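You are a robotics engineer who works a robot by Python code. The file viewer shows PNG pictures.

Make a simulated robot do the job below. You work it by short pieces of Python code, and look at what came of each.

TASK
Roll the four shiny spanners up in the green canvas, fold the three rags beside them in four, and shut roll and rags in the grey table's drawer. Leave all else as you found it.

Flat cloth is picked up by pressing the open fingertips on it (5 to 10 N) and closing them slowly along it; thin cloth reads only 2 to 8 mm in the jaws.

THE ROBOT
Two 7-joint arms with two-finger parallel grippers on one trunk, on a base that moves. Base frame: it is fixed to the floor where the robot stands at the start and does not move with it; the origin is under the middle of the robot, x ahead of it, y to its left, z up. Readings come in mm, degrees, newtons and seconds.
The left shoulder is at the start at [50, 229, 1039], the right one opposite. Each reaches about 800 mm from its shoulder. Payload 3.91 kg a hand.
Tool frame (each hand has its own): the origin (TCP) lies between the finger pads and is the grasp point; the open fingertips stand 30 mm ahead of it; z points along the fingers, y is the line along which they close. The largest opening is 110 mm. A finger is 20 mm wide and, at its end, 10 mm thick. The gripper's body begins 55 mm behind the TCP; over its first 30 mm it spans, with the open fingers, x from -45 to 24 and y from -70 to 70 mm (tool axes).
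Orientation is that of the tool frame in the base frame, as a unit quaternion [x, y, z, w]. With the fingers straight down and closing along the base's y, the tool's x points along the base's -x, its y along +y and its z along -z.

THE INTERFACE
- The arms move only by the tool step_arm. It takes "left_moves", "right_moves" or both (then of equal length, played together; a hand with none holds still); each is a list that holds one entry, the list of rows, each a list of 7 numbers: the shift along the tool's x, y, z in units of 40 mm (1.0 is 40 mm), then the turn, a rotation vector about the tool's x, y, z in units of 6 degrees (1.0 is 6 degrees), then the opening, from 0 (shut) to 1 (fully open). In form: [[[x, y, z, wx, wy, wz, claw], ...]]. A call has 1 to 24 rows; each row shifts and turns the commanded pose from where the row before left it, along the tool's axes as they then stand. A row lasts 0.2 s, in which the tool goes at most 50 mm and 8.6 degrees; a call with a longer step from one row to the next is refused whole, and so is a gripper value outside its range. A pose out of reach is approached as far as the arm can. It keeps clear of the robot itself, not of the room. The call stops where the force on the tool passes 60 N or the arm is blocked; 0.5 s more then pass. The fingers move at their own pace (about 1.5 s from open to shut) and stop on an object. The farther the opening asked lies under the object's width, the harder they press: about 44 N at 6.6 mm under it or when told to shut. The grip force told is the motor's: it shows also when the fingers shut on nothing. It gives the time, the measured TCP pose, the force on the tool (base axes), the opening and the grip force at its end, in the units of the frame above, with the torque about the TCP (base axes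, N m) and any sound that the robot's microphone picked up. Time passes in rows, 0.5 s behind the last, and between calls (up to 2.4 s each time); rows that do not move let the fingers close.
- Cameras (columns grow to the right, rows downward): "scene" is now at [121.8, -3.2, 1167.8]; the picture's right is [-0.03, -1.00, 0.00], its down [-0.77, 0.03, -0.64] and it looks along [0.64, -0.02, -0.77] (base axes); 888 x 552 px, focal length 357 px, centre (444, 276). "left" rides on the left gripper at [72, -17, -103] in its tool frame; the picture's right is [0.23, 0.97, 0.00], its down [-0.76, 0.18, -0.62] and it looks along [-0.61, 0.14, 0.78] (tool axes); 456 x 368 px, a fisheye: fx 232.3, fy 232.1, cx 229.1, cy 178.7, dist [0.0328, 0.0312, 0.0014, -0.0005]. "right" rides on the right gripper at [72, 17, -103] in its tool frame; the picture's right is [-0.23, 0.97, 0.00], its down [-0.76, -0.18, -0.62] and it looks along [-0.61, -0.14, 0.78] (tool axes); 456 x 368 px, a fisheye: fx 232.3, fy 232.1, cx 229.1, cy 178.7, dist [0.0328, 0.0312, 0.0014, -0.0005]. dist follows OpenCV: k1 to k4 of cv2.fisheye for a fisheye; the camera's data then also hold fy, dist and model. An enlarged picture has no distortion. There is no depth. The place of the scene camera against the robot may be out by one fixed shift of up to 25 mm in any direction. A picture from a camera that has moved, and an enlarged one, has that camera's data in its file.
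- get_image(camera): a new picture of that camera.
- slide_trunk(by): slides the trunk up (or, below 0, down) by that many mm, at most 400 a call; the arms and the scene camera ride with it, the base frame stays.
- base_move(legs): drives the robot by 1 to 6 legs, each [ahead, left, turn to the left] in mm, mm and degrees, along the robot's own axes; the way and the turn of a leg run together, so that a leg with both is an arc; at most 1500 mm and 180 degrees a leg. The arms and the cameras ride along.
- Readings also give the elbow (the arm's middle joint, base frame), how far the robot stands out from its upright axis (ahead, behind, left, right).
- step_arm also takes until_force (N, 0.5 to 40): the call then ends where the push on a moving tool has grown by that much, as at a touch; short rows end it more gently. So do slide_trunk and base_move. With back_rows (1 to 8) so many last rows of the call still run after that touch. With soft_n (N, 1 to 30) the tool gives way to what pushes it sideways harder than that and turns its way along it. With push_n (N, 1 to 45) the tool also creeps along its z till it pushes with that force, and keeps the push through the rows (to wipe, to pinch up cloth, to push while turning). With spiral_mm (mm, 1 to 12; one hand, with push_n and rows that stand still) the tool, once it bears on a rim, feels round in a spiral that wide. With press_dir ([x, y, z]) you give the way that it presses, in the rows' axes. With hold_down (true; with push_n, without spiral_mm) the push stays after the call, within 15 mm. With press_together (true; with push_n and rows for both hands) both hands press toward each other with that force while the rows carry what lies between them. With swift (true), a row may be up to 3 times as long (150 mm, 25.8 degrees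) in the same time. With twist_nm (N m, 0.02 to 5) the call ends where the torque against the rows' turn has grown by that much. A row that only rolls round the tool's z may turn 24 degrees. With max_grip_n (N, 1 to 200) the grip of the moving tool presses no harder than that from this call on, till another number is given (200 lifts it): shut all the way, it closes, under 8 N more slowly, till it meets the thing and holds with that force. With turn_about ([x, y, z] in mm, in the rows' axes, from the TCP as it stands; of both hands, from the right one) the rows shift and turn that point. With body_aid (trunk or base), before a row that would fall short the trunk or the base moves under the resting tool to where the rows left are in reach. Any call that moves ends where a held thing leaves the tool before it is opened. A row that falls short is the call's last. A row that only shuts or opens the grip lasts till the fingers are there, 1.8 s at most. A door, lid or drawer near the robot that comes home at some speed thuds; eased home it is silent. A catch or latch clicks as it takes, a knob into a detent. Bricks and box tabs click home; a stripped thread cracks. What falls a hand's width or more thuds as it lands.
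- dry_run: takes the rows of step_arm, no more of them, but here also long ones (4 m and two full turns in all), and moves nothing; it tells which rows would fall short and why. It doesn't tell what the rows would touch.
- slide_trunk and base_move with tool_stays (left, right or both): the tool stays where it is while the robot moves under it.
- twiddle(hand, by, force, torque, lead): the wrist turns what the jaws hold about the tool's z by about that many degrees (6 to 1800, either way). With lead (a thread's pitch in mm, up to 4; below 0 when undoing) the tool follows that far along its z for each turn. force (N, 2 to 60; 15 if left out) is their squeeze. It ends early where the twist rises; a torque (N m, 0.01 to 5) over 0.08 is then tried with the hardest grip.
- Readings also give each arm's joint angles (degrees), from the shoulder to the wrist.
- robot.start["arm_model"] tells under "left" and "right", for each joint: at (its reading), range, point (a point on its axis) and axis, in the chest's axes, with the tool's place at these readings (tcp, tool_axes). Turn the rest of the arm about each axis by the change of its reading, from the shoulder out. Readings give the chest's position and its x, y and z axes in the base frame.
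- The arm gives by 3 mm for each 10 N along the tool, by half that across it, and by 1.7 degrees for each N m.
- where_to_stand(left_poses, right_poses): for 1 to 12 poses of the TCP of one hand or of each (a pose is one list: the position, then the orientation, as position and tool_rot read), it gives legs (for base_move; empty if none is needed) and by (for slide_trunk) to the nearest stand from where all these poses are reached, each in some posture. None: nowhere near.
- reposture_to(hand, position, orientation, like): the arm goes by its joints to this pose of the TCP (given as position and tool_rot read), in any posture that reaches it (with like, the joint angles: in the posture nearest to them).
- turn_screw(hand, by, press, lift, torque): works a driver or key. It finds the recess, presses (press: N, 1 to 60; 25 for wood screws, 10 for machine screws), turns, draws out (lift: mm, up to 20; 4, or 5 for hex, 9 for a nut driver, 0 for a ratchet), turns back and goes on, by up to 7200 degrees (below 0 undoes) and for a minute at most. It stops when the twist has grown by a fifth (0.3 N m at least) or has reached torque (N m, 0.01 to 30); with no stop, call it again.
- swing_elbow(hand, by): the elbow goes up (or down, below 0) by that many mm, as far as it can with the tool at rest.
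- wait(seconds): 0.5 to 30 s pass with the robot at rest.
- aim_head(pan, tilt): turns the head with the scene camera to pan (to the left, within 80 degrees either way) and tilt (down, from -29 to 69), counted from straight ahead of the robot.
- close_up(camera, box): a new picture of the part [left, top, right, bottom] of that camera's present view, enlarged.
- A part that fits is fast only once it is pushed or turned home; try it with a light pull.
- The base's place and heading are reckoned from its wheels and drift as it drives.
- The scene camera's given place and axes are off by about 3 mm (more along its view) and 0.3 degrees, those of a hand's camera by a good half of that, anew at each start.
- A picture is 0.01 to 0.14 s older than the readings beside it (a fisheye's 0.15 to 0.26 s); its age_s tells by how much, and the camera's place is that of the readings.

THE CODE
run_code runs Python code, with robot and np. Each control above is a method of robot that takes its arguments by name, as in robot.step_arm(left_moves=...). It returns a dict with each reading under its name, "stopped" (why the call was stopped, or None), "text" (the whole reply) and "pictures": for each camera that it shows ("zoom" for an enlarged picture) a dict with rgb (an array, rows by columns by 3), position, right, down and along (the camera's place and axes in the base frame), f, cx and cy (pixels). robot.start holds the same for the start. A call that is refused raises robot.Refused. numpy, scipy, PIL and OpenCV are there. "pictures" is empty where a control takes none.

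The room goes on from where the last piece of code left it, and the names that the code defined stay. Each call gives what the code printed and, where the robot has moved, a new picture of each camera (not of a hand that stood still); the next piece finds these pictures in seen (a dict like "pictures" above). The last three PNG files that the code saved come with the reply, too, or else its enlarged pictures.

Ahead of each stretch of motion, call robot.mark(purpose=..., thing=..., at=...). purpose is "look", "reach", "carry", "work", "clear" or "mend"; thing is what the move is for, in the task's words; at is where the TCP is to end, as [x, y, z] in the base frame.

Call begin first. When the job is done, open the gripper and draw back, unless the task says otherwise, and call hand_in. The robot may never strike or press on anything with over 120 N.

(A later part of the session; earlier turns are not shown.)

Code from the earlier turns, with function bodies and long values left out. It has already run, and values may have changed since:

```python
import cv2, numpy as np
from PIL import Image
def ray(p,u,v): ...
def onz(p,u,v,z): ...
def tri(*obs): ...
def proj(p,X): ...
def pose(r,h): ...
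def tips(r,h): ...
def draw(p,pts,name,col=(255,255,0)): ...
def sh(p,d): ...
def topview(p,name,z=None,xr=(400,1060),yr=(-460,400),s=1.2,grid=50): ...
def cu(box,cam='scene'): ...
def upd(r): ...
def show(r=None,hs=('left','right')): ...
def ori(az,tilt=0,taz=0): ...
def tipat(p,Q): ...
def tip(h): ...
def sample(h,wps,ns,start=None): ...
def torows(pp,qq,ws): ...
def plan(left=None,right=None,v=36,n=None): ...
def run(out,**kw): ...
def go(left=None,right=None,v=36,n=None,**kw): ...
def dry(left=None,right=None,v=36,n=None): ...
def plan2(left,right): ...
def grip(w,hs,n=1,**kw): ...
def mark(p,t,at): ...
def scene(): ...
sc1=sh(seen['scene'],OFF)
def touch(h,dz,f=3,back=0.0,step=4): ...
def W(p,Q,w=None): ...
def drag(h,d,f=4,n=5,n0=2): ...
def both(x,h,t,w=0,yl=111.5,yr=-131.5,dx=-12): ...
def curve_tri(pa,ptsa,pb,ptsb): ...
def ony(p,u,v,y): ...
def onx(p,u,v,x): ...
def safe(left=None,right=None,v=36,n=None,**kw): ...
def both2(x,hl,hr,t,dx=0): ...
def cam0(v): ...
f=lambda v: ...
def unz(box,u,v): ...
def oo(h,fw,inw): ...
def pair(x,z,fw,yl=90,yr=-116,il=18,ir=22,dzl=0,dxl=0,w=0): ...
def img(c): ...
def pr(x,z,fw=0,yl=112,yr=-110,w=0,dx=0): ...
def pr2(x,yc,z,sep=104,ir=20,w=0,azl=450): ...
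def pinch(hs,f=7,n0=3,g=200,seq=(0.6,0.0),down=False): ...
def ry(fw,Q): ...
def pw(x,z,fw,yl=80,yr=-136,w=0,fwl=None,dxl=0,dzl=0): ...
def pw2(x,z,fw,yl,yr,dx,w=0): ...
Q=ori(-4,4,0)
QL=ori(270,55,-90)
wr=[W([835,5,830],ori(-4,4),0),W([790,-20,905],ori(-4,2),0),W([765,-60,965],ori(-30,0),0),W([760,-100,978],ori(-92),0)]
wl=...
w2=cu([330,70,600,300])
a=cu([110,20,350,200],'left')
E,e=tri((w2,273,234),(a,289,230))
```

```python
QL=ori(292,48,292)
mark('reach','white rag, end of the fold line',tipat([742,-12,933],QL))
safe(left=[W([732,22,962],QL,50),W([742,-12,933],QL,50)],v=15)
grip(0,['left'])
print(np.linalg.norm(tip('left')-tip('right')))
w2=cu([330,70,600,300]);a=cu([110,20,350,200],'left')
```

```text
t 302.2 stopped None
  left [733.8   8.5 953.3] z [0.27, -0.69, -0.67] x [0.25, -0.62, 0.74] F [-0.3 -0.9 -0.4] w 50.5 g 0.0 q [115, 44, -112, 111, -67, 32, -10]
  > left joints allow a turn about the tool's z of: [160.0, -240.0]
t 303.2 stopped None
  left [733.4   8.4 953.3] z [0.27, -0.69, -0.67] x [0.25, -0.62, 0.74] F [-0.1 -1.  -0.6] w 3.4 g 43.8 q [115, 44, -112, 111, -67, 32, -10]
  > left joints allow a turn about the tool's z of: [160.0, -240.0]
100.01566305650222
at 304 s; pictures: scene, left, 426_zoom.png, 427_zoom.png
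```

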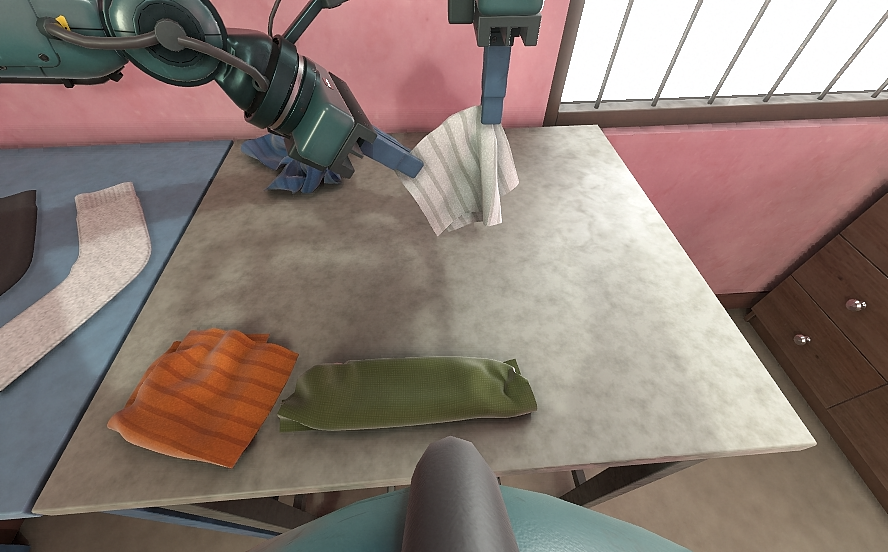

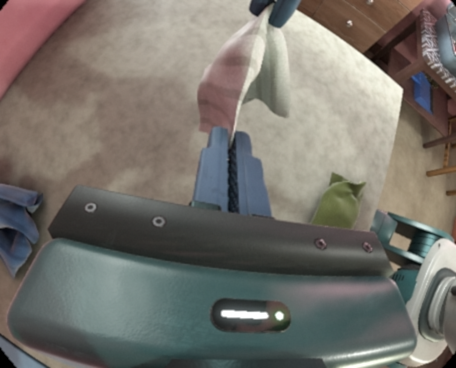

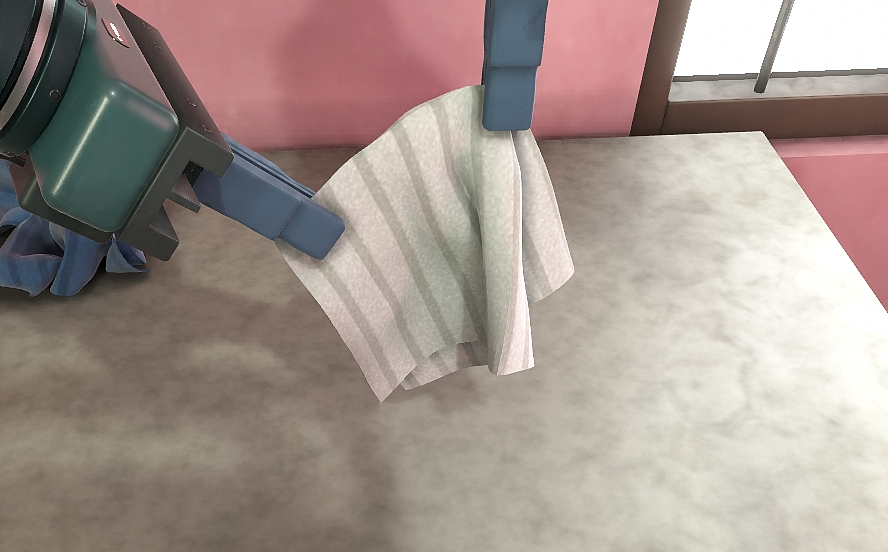

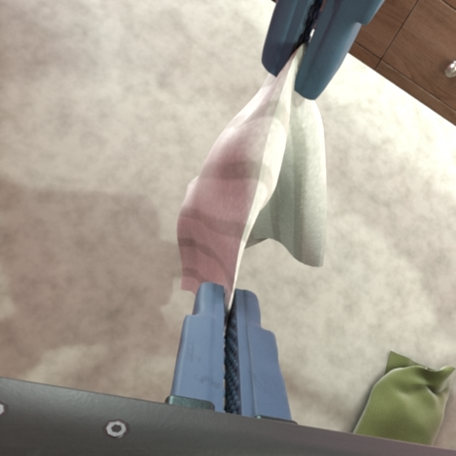

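```python
def pr3(x,yc,z,fw=0,sep=104,il=19,w=0):
    return W([x,yc+sep/2,z],ry(fw,ori(270,il,-90)),w),W([x,yc-sep/2,z+1],ry(fw,ori(-90)),w)
wl=[W([742,-95,945],ori(281,33,281),0),pr3(735,-268,945)[0]]
wr=[W([750,-195,965],ori(-90),0),pr3(735,-268,945)[1]]
mark('carry','white rag',wl[-1][0])
safe(wl,wr,v=22)
w2=cu([560,80,830,310]);a=cu([110,20,350,200],'left')
```

```text
t 307.1 stopped None
  left [ 734.8 -206.5  973. ] z [-0.0, -0.33, -0.95] x [-0.0, -0.95, 0.33] F [-0.1 -1.7 -0.3] w 3.4 g 43.9 q [113, -10, -103, 58, -53, 72, -27]
  right [ 733.5 -319.7  975.7] z [0.0, 0.0, -1.0] x [-0.0, -1.0, -0.0] F [-0.1  1.3  0. ] w 3.1 g 12.3 q [132, 48, -126, 94, -63, 86, 127]
  > left joints allow a turn about the tool's z of: [150.0, -210.0]
  > right joints allow a turn about the tool's z of: [50.0, -300.0]
at 307 s; pictures: scene, right, left, 431_zoom.png, 432_zoom.png
```

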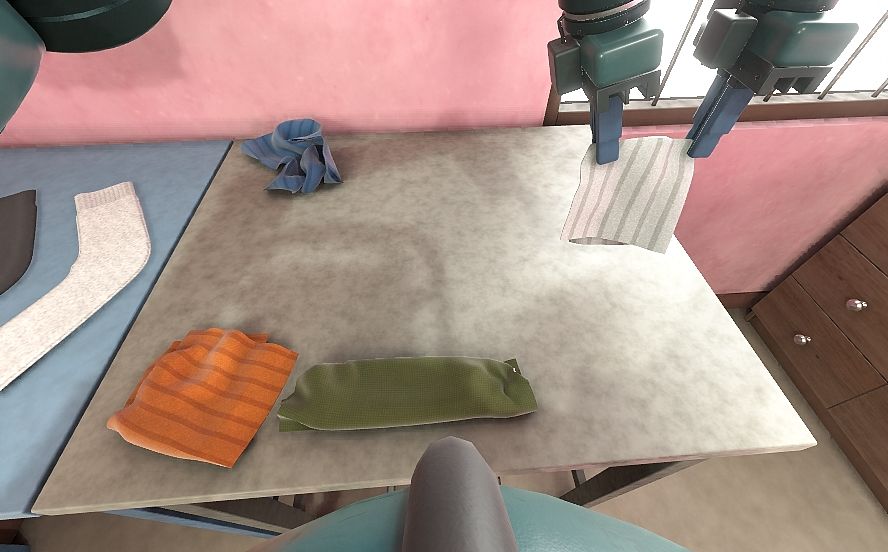

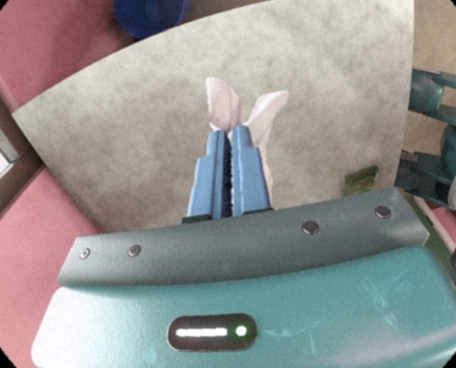

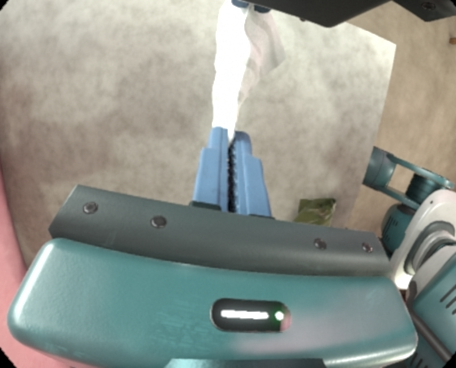

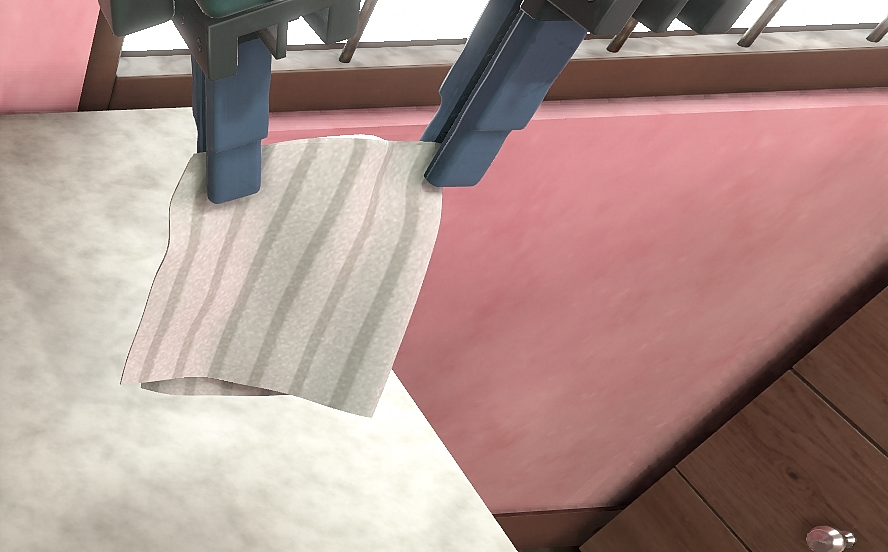

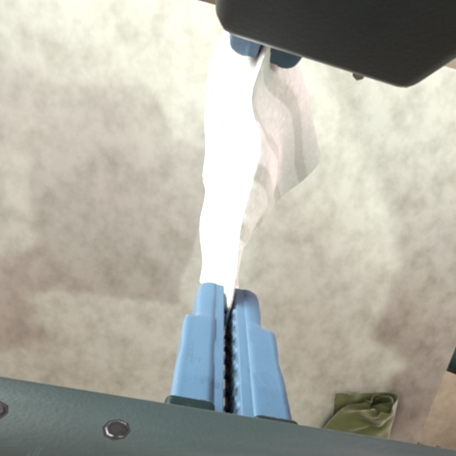

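```python
ps=[pr3(735,-268,908,14,102),pr3(690,-268,872,18,102),pr3(630,-268,828,18,102),pr3(580,-268,801,14,102)]
mark('work','white rag, laying down',ps[-1][0][0])
safe([p[0] for p in ps],[p[1] for p in ps],v=[14,18,18,16])
a=cu([40,0,340,220],'left');b=cu([60,0,360,220],'right')
```

```text
NOT RUN 16 right hand would fall short: row 16 (row 16: joint 4 at its end (1 is at the shoulder); short by 5.0 mm and 0.0 degrees; the last pose is in reach with the trunk moved by 50.0 mm; with body_aid the robot looks for a place from which the rows are in reach)
at 307 s; pictures: scene, 435_zoom.png, 436_zoom.png
```

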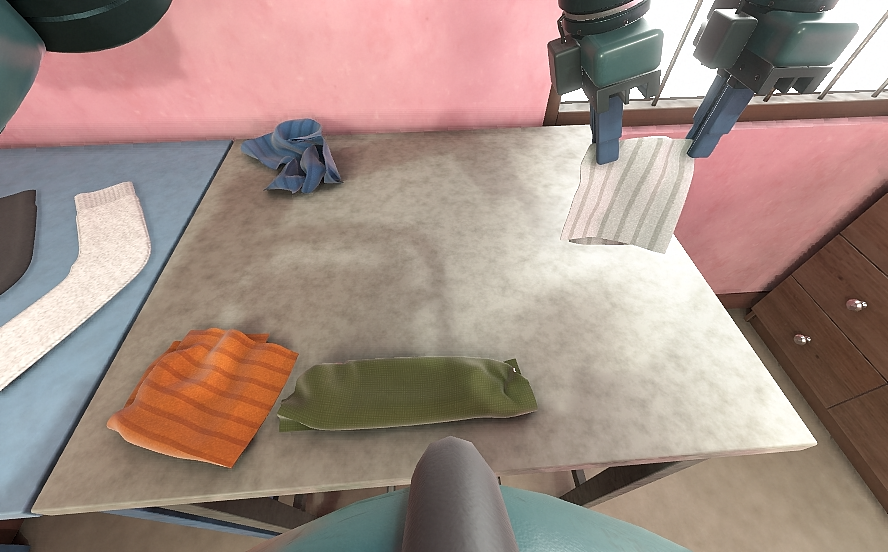

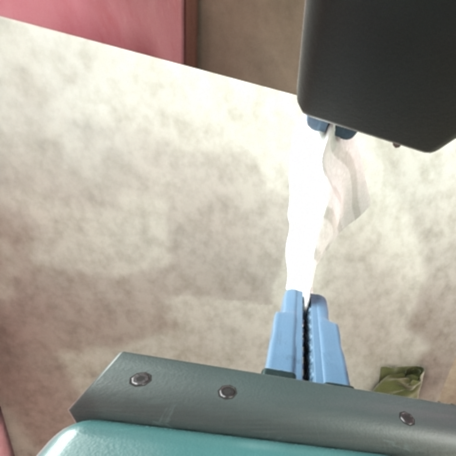

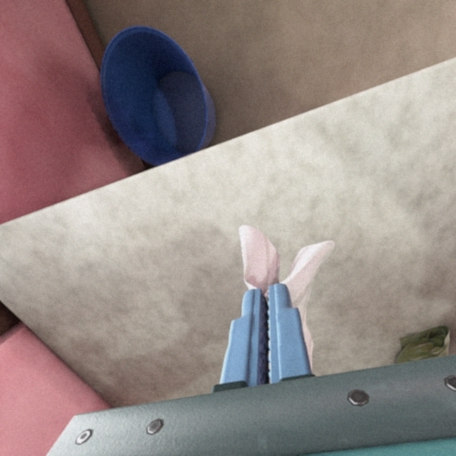

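```python
ps=[pr3(750,-268,910,14,102),pr3(708,-268,872,18,102),pr3(650,-268,828,17,102),pr3(598,-268,801,12,102)]
mark('work','white rag, laying down',ps[-1][0][0])
safe([p[0] for p in ps],[p[1] for p in ps],v=[14,18,18,16])
a=cu([40,0,340,220],'left');b=cu([60,0,360,220],'right')
```

```text
t 311.0 stopped None
  left [ 592.2 -206.6  830.9] z [0.2, -0.33, -0.92] x [-0.07, -0.95, 0.32] F [ 1.3 -2.5  4.9] w 3.4 g 43.9 q [118, -13, -117, 102, -88, 40, 23]
  right [ 592.4 -318.3  831.1] z [0.21, 0.0, -0.98] x [0.0, -1.0, -0.0] F [-0.6  1.9  0.4] w 3.1 g 12.2 q [115, 79, -122, 140, -103, 76, 152]
  > left joints allow a turn about the tool's z of: [190.0, -150.0]
  > right joints allow a turn about the tool's z of: [20.0, -320.0]
at 311 s; pictures: scene, right, left, 440_zoom.png, 441_zoom.png
```

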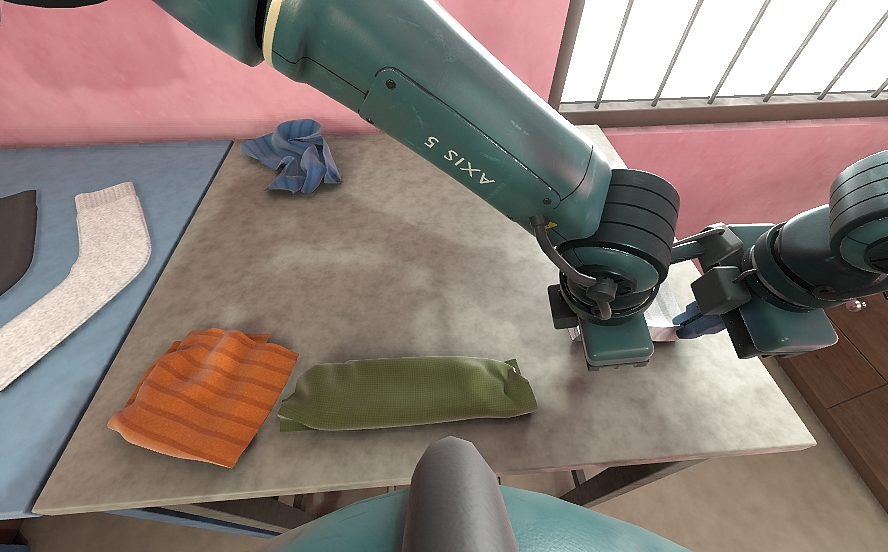

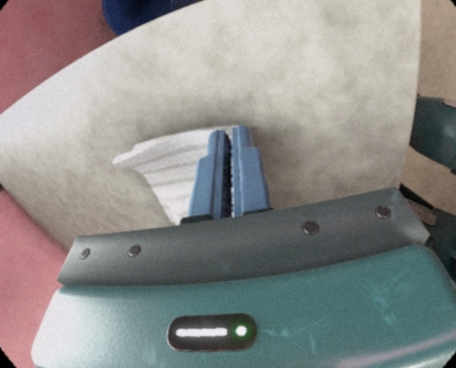

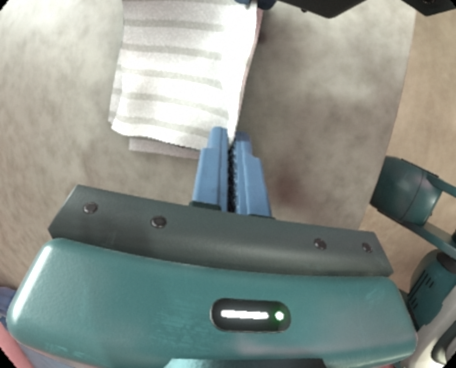

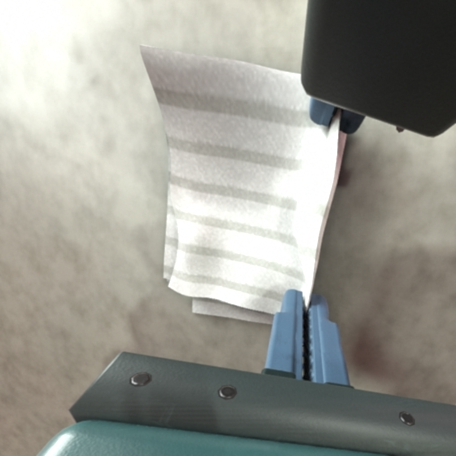

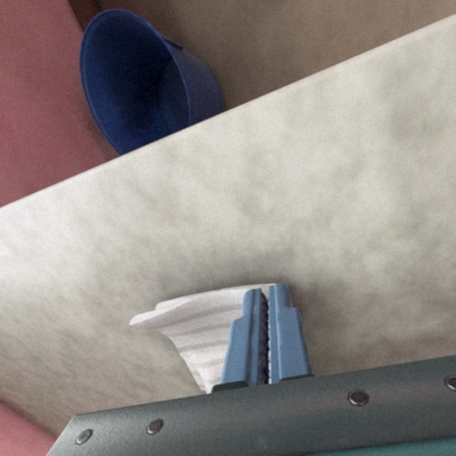

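```python
mark('clear','white rag',[760,150,920])
l0,r0=pr3(598,-268,803,12,102,w=16)
wl=[l0,W([592,-205,840],ry(10,ori(270,19,-90)),20),W([660,-40,890],ry(8,ori(275,10,-90)),36),W([740,160,910],ry(10,ori(300)),40)]
wr=[r0,W([596,-322,840],ry(8,ori(-90)),20),W([660,-310,900],ry(4,ori(-45)),36),W([720,-260,930],ry(4,ori(20)),40)]
safe(wl,wr,n=[3,2,0,0])
w2=cu([530,210,720,360]);topview([scene(),w2],'a.png',z=790,xr=(540,760),yr=(-380,-140),s=3,grid=20);Image.fromarray(w2['rgb']).save('b.png')
b2=cu([230,110,360,205]);Image.fromarray(b2['rgb']).save('c.png')
```

```text
t 315.5 stopped None
  left [735.3 160.2 937.7] z [0.17, 0.0, -0.99] x [0.49, -0.87, 0.08] F [-0.2 -0.6 -0.5] w 40.3 g 0.0 q [130, 40, -126, 105, -71, 71, -6]
  right [ 719.  -259.7  959.2] z [0.06, -0.01, -1.0] x [0.94, 0.34, 0.06] F [-0.4 -0.2 -0.2] w 40.0 g 0.0 q [117, 48, -105, 103, -75, 90, 33]
  > left joints allow a turn about the tool's z of: [170.0, -180.0]
  > right joints allow a turn about the tool's z of: [140.0, -200.0]
at 316 s; pictures: scene, right, left, a.png, b.png, c.png
```

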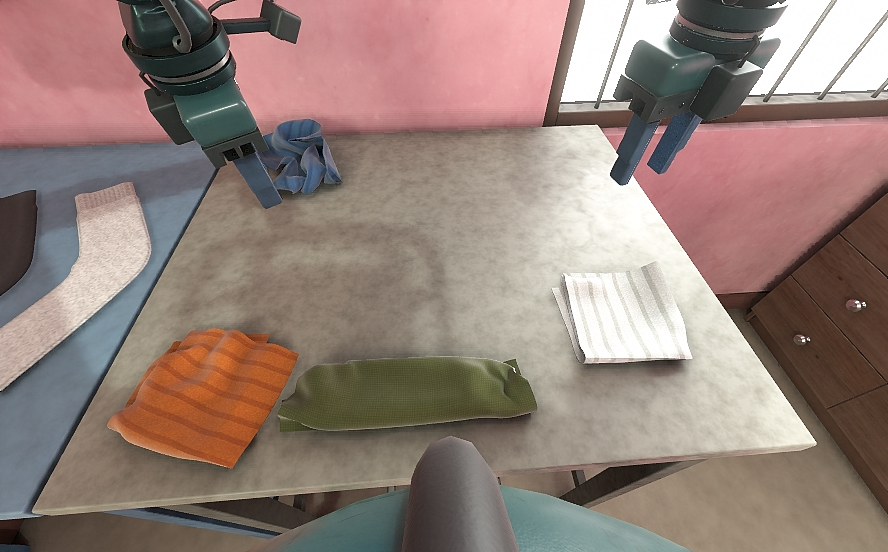

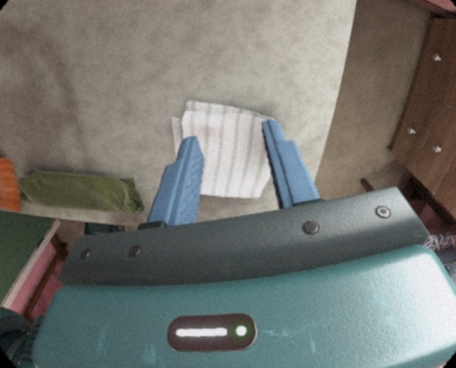

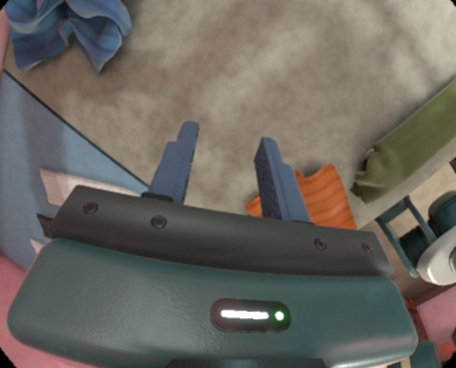

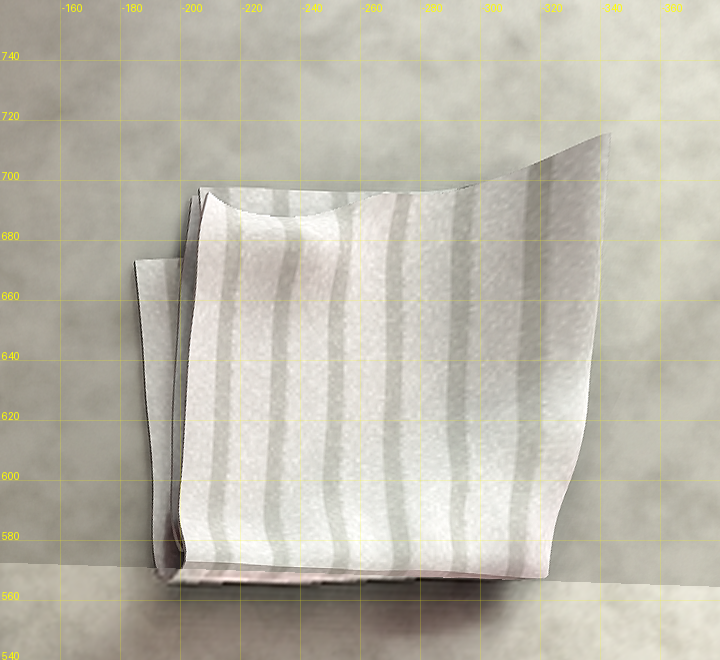

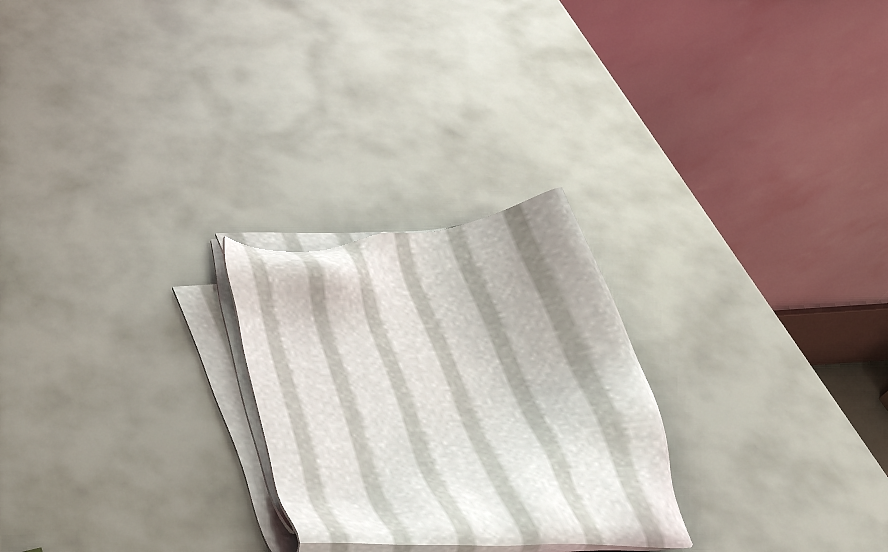

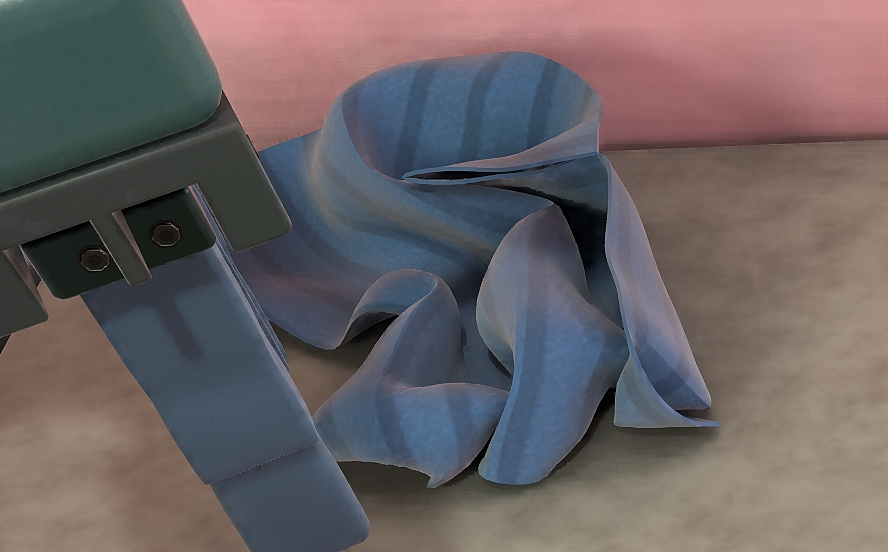

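```python
zl=cu([0,0,160,110],'left')
print('corner',tri((sc1,279,178),(img('left'),98,73)))
Q=ori(320,12,0)
mark('reach','blue rag, front left corner',tipat([890,238,830],Q))
safe(left=[W([820,205,880],ori(312,12,0),34),W([888,238,835],Q,34)],v=26)
a=cu([90,0,330,200],'left');b2=cu([230,110,360,205])
```

```text
corner (array([899.5, 252.9, 789.1]), [2.3, 2.3])
t 317.6 stopped None
  left [881.3 238.7 864.5] z [0.2, 0.0, -0.98] x [0.75, -0.64, 0.16] F [ 0.1 -0.8 -0.1] w 34.4 g 0.0 q [108, 33, -123, 66, -72, 66, -13]
  > left joints allow a turn about the tool's z of: [160.0, -190.0]
at 318 s; pictures: scene, left, 449_zoom.png, 453_zoom.png, 454_zoom.png
```

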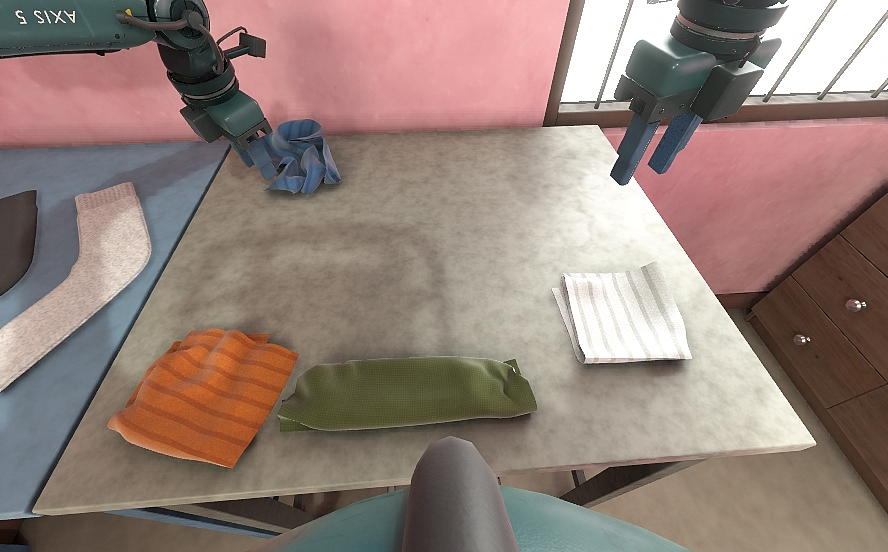

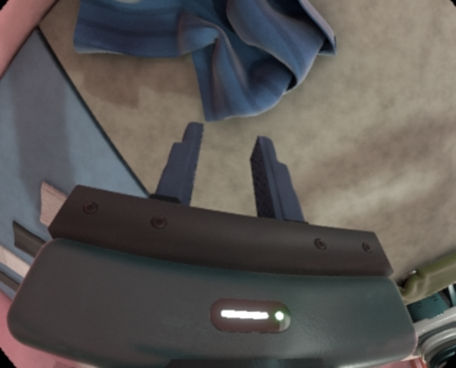

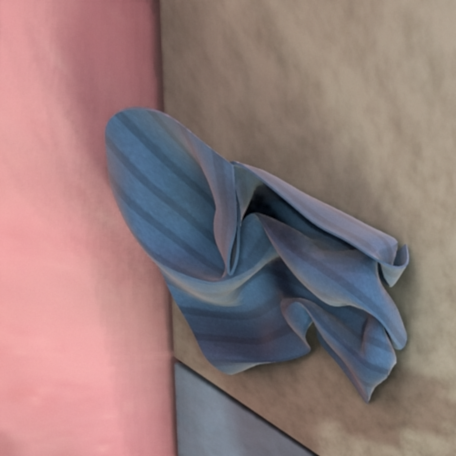

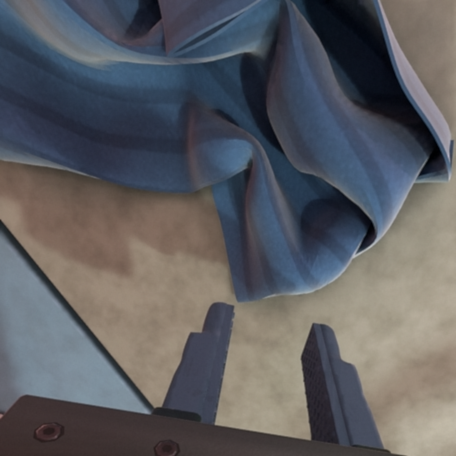

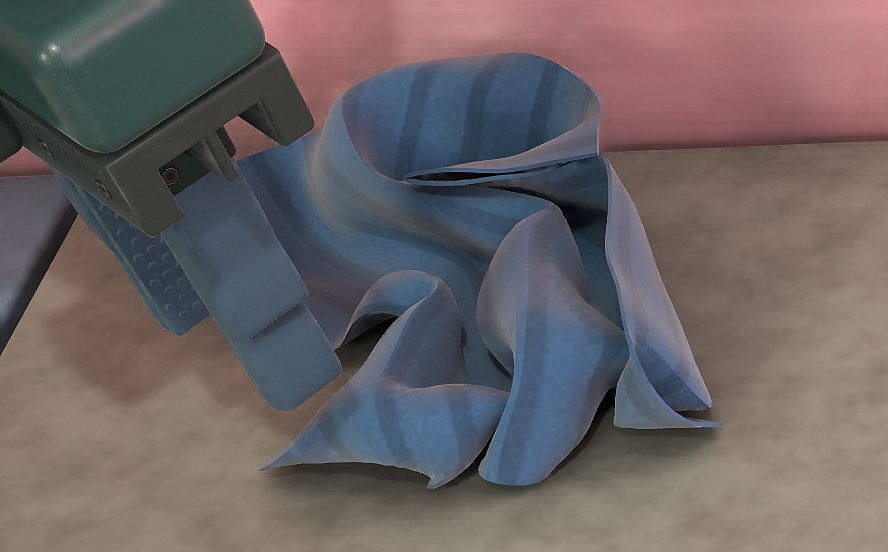

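```python
print('corner',tri((a,238,301),(b2,260,470)))
print('near edge',curve_tri(a,[(275,294),(305,292),(335,275)],b2,[(260,470),(330,461),(390,466),(428,474),(431,487)]))
print('left edge',curve_tri(a,[(228,260),(218,215)],b2,[(260,470),(320,408),(365,360),(390,322),(430,290)]))
print('ridge',tri((a,252,140),(b2,435,277)))
```

```text
corner (array([899. , 257.5, 786.6]), [2.3, 2.3])
(275, 294) (array([893.6, 237.3, 792.3]), [0.0, 0.0])
(305, 292) (array([888.3, 221.4, 796. ]), [0.0, 0.0])
(335, 275) (array([889. , 203.7, 791.6]), [0.0, 0.0])
near edge [(array([893.6, 237.3, 792.3]), [0.0, 0.0]), (array([888.3, 221.4, 796. ]), [0.0, 0.0]), (array([889. , 203.7, 791.6]), [0.0, 0.0])]
(228, 260) (array([920.3, 255.6, 780.3]), [0.1, 0.1])
(218, 215) (array([942.8, 249.2, 779.8]), [0.1, 0.1])
left edge [(array([920.3, 255.6, 780.3]), [0.1, 0.1]), (array([942.8, 249.2, 779.8]), [0.1, 0.1])]
ridge (array([958.8, 213. , 810.5]), [2.5, 2.5])
at 318 s; pictures: none, as the robot has not moved
```

```python
Q=ori(-12,10,-12)
mark('reach','blue rag, front left corner',tipat([908,234,784],Q))
if safe(left=[W([905,235,808],Q,32),W([908,234,785],Q,32)],v=12):
    pinch(['left'],f=7,down=True)
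a=cu([150,50,310,190],'left');b2=cu([230,110,360,205])
```

```text
t 319.2 stopped None
  left [902.4 235.  815.3] z [0.17, -0.04, -0.98] x [0.96, -0.2, 0.18] F [-0.1 -1.   2.2] w 31.3 g 0.0 q [100, 28, -122, 54, -67, 64, 8]
  > left joints allow a turn about the tool's z of: [180.0, -170.0]
t 325.9 stopped None
  left [902.6 234.4 813.5] z [0.17, -0.04, -0.98] x [0.96, -0.2, 0.18] F [-0.8 -1.6  6.6] w 2.5 g 16.2 q [100, 28, -122, 54, -68, 64, 8]
  > left joints allow a turn about the tool's z of: [180.0, -170.0]
at 326 s; pictures: scene, left, 459_zoom.png, 460_zoom.png
```

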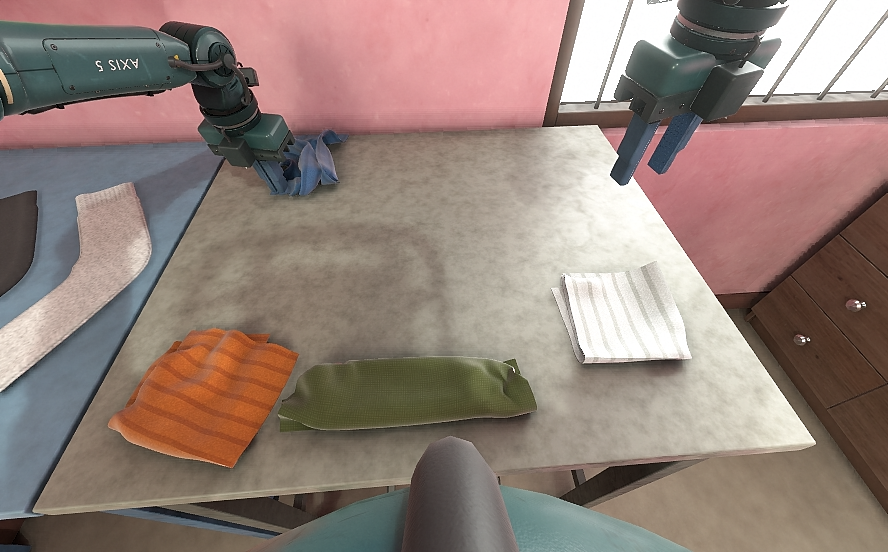

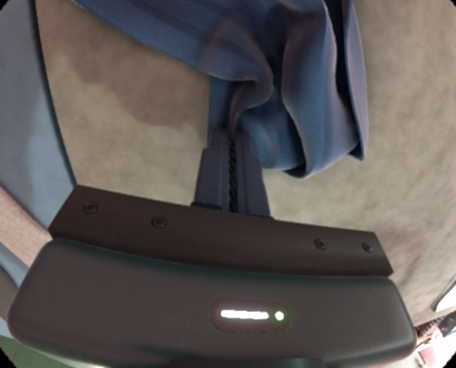

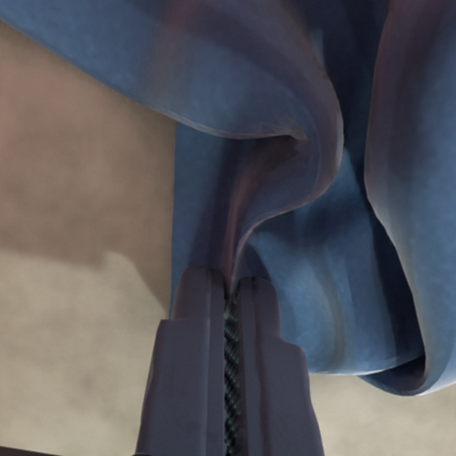

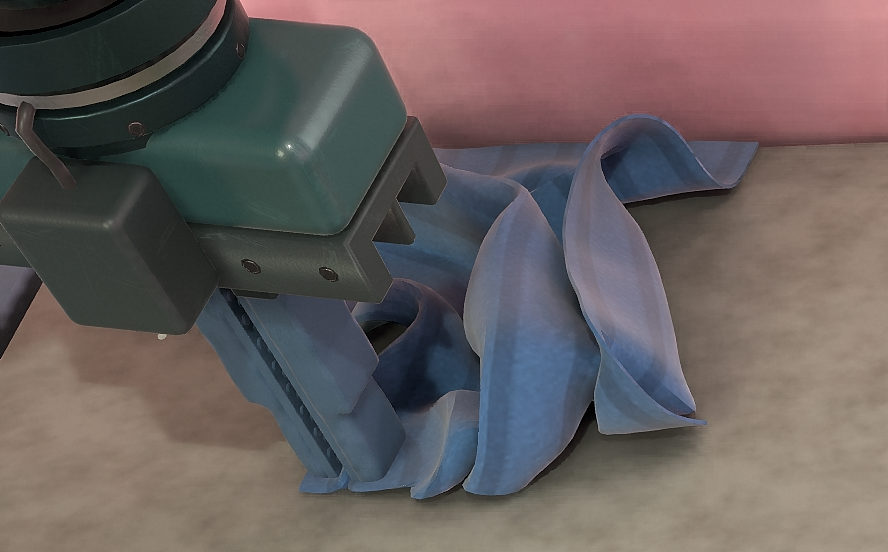

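```python
QR=ori(90,70,90)
wl=[W([895,225,835],ori(-12,12,-12),0),W([840,150,970],ry(16,ori(-5)),0),W([795,90,1110],ry(20,ori(30)),0),W([780,70,1122],ry(20,ori(95)),0)]
wr=[W([722,-260,930],ry(4,ori(30)),44),W([730,-240,925],ori(62,15,90),50),W([745,-200,920],ori(88,42,90),50),W([760,-110,930],QR,50)]
mark('work','blue rag, spreading',wl[-1][0])
safe(wl,wr,v=[18,32,32,24])
b2=cu([250,0,570,300]);a=cu([110,0,350,200],'right');b=cu([110,0,350,200],'left')
```

```text
t 330.8 stopped None
  left [ 770.1   70.1 1145.6] z [0.34, -0.0, -0.94] x [-0.08, 1.0, -0.03] F [-0.1 -0.8 -0.4] w 2.2 g 15.7 q [146, 18, -123, 77, -52, 81, 141]
  right [ 760.  -138.   941.2] z [-0.01, 0.94, -0.34] x [-0.0, 0.34, 0.94] F [-1.4 -1.   0. ] w 50.2 g 0.1 q [78, 51, -79, 92, -34, 54, -72]
  > left joints allow a turn about the tool's z of: [320.0, -40.0]
  > right joints allow a turn about the tool's z of: [290.0, -110.0]
at 333 s; pictures: scene, right, left, 464_zoom.png, 465_zoom.png, 466_zoom.png
```

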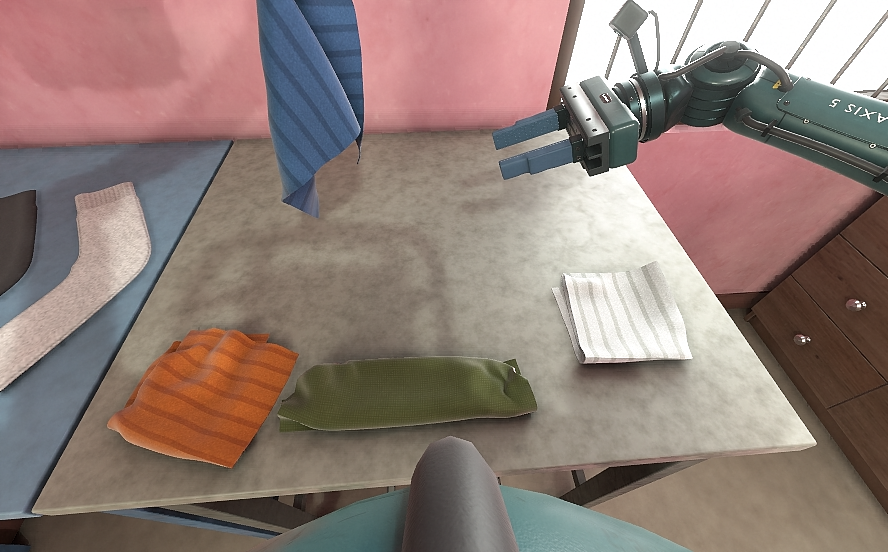

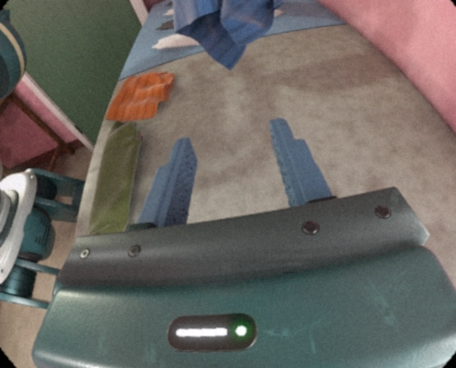

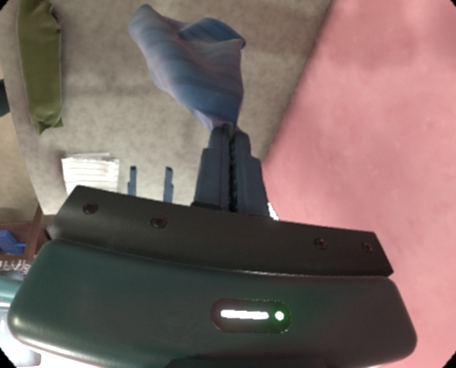

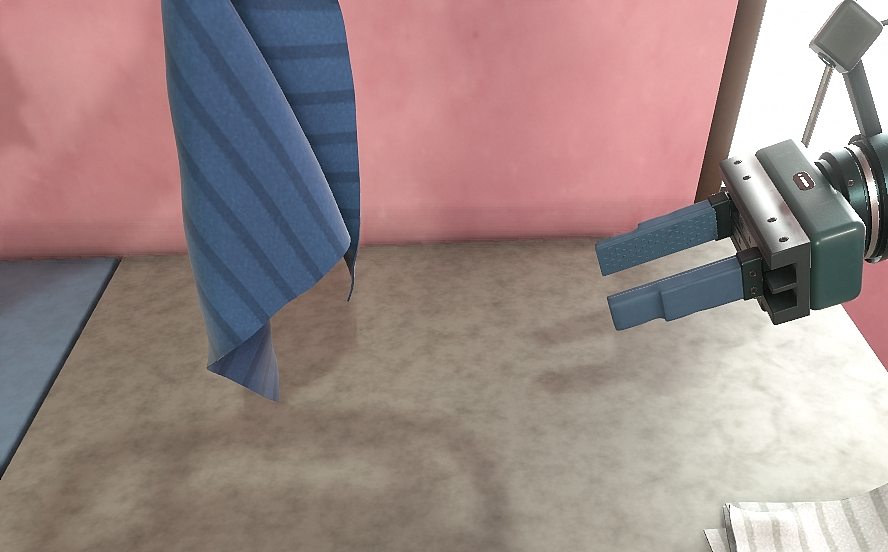

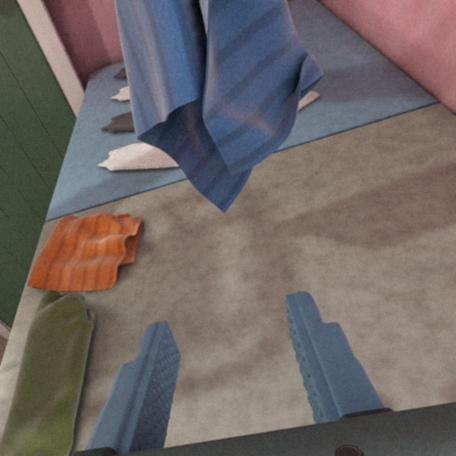

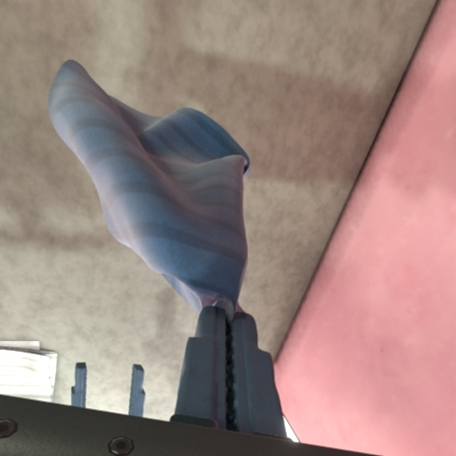

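```python
C,e=tri((b2,349,301),(a,232,174));print(C,e)
print('edge up',curve_tri(a,[(203,118),(206,60),(207,10)],b2,[(349,301),(356,265),(360,200),(355,100),(345,20)]))
print('far fold',tri((a,323,75),(b,249,165)),'diag corner',tri((b2,279,401),(a,224,212)),'other',tri((b2,350,245),(a,200,98)))
print(tip('left'),tip('right'))
z=cu([200,0,300,80],'right');z2=cu([325,95,395,175])
```

```text
[773.6  55.1 913.2] [2.1, 2.1]
(203, 118) (array([761.8,  42.4, 955. ]), [0.2, 0.2])
(206, 60) (array([770.7,  37. , 981.9]), [0.1, 0.1])
(207, 10) (array([ 776.2,   35.3, 1000.3]), [0.0, 0.0])
edge up [(array([761.8,  42.4, 955. ]), [0.2, 0.2]), (array([770.7,  37. , 981.9]), [0.1, 0.1]), (array([ 776.2,   35.3, 1000.3]), [0.0, 0.0])]
far fold (array([852.9, 116.7, 933.1]), [0.4, 0.4]) diag corner (array([756.3, 116.4, 846.4]), [0.0, 0.0]) other (array([761.7,  45.8, 962.4]), [1.7, 1.7])
[ 780.3   70.1 1117.4] [ 759.8 -109.8  931. ]
at 333 s; pictures: 468_zoom.png, 469_zoom.png
```

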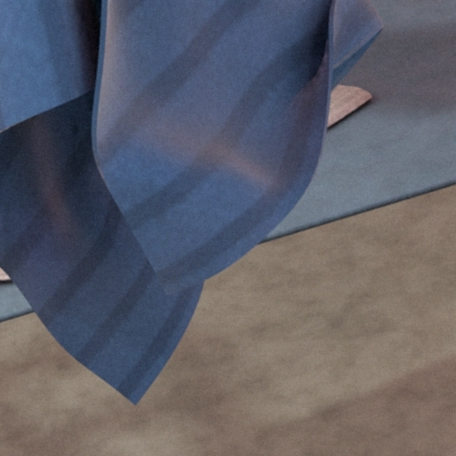

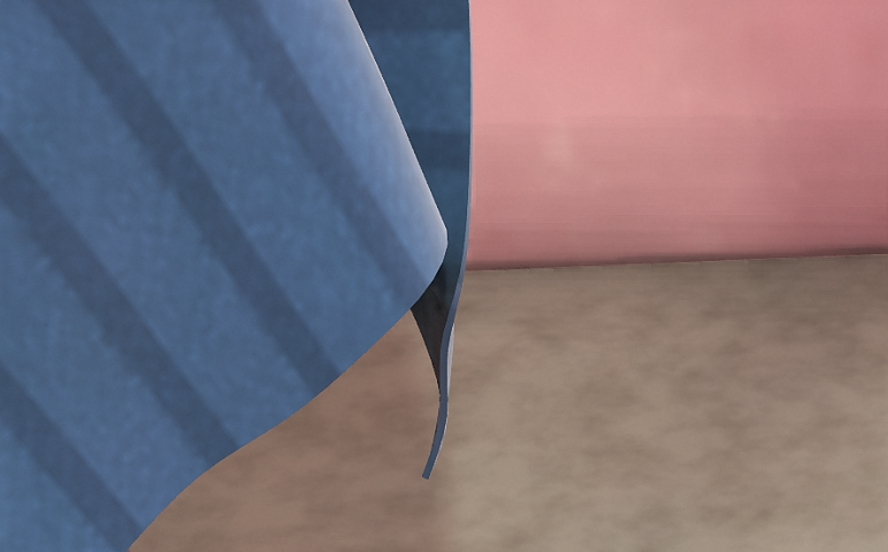

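```python
QR=ori(46,92,46)
wl=[W([790,60,1135],ry(20,ori(120)),0)]
wr=[W([742,-8,938],QR,44)]
mark('reach','blue rag, second corner',wr[-1][0])
safe(wl,wr,v=20)
b2=cu([280,0,520,240]);a=cu([110,0,350,200],'right')
```

```text
t 334.3 stopped None
  left [ 780.    60.1 1162.7] z [0.34, -0.0, -0.94] x [-0.46, 0.87, -0.17] F [ 0.3 -0.5 -0.4] w 2.2 g 15.2 q [147, 13, -126, 70, -47, 82, 161]
  right [720.5 -29.4 935.7] z [0.7, 0.72, 0.03] x [-0.02, -0.02, 1.0] F [-2.1 -0.5 -0.7] w 44.0 g 0.0 q [85, 41, -108, 126, -34, -44, -67]
  > left joints allow a turn about the tool's z of: [340.0, -20.0]
  > right joints allow a turn about the tool's z of: [320.0, -140.0]
at 336 s; pictures: scene, right, left, 472_zoom.png, 473_zoom.png
```

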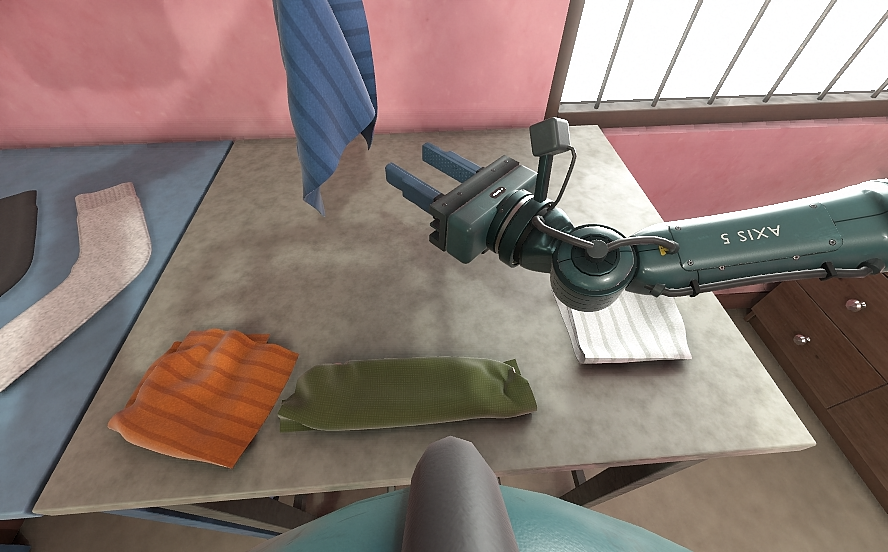

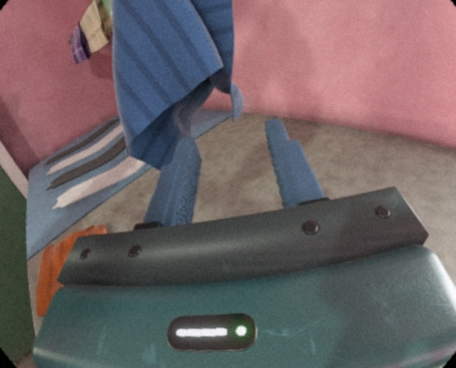

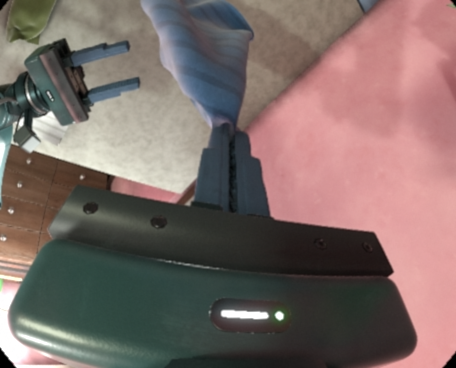

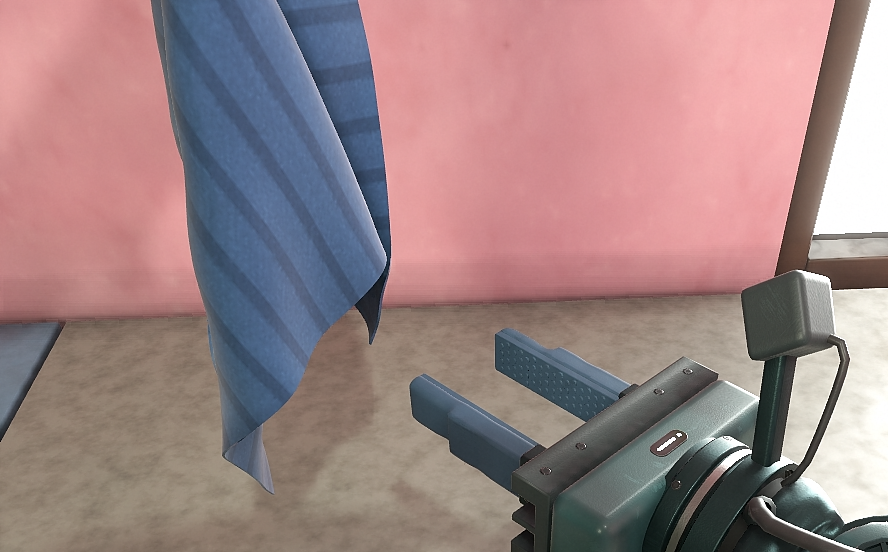

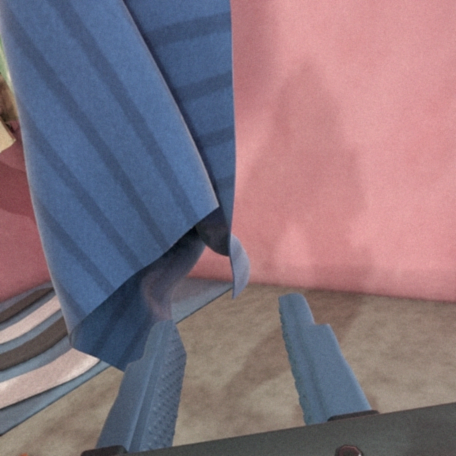

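```python
C,e=tri((b2,371,345),(a,234,299));print(C,e)
print('other corner',tri((b2,386,258),(a,219,205)))
print('edge up',curve_tri(a,[(230,260),(234,200)],b2,[(371,345),(381,310),(390,260),(388,200),(380,120)]))
print(tip('right'))
```

```text
[795.4  45.3 919.2] [1.4, 1.4]
other corner (array([783.2,  27.6, 975.8]), [2.0, 2.0])
(230, 260) (array([789.8,  34.9, 946.5]), [0.1, 0.1])
(234, 200) (array([794.9,  27.2, 976.9]), [0.1, 0.1])
edge up [(array([789.8,  34.9, 946.5]), [0.1, 0.1]), (array([794.9,  27.2, 976.9]), [0.1, 0.1])]
[741.4  -7.9 936.7]
at 336 s; pictures: none, as the robot has not moved
```

```python
mark('reach','blue rag, second corner',tipat([803,52,930],QR))
safe(right=[W([776,24,931],QR,40),W([803,52,930],QR,40)],v=15)
grip(0,['right'])
print(np.linalg.norm(tip('left')-tip('right')))
b2=cu([300,60,460,200]);a=cu([150,40,310,180],'right')
```

```text
t 338.5 stopped None
  right [783.   30.6 929.4] z [0.7, 0.72, 0.03] x [-0.02, -0.02, 1.0] F [-2.2 -0.7 -0.6] w 40.0 g 0.0 q [85, 27, -105, 108, -32, -40, -63]
  > right joints allow a turn about the tool's z of: [270.0, -150.0]
t 339.4 stopped None
  right [783.   30.6 929.4] z [0.69, 0.72, 0.03] x [-0.02, -0.02, 1.0] F [-2.1 -0.7 -0.6] w 1.9 g 44.8 q [85, 27, -105, 108, -32, -40, -63]
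  > right joints allow a turn about the tool's z of: [270.0, -150.0]
204.5495055954709
at 340 s; pictures: scene, right, 478_zoom.png, 479_zoom.png
```

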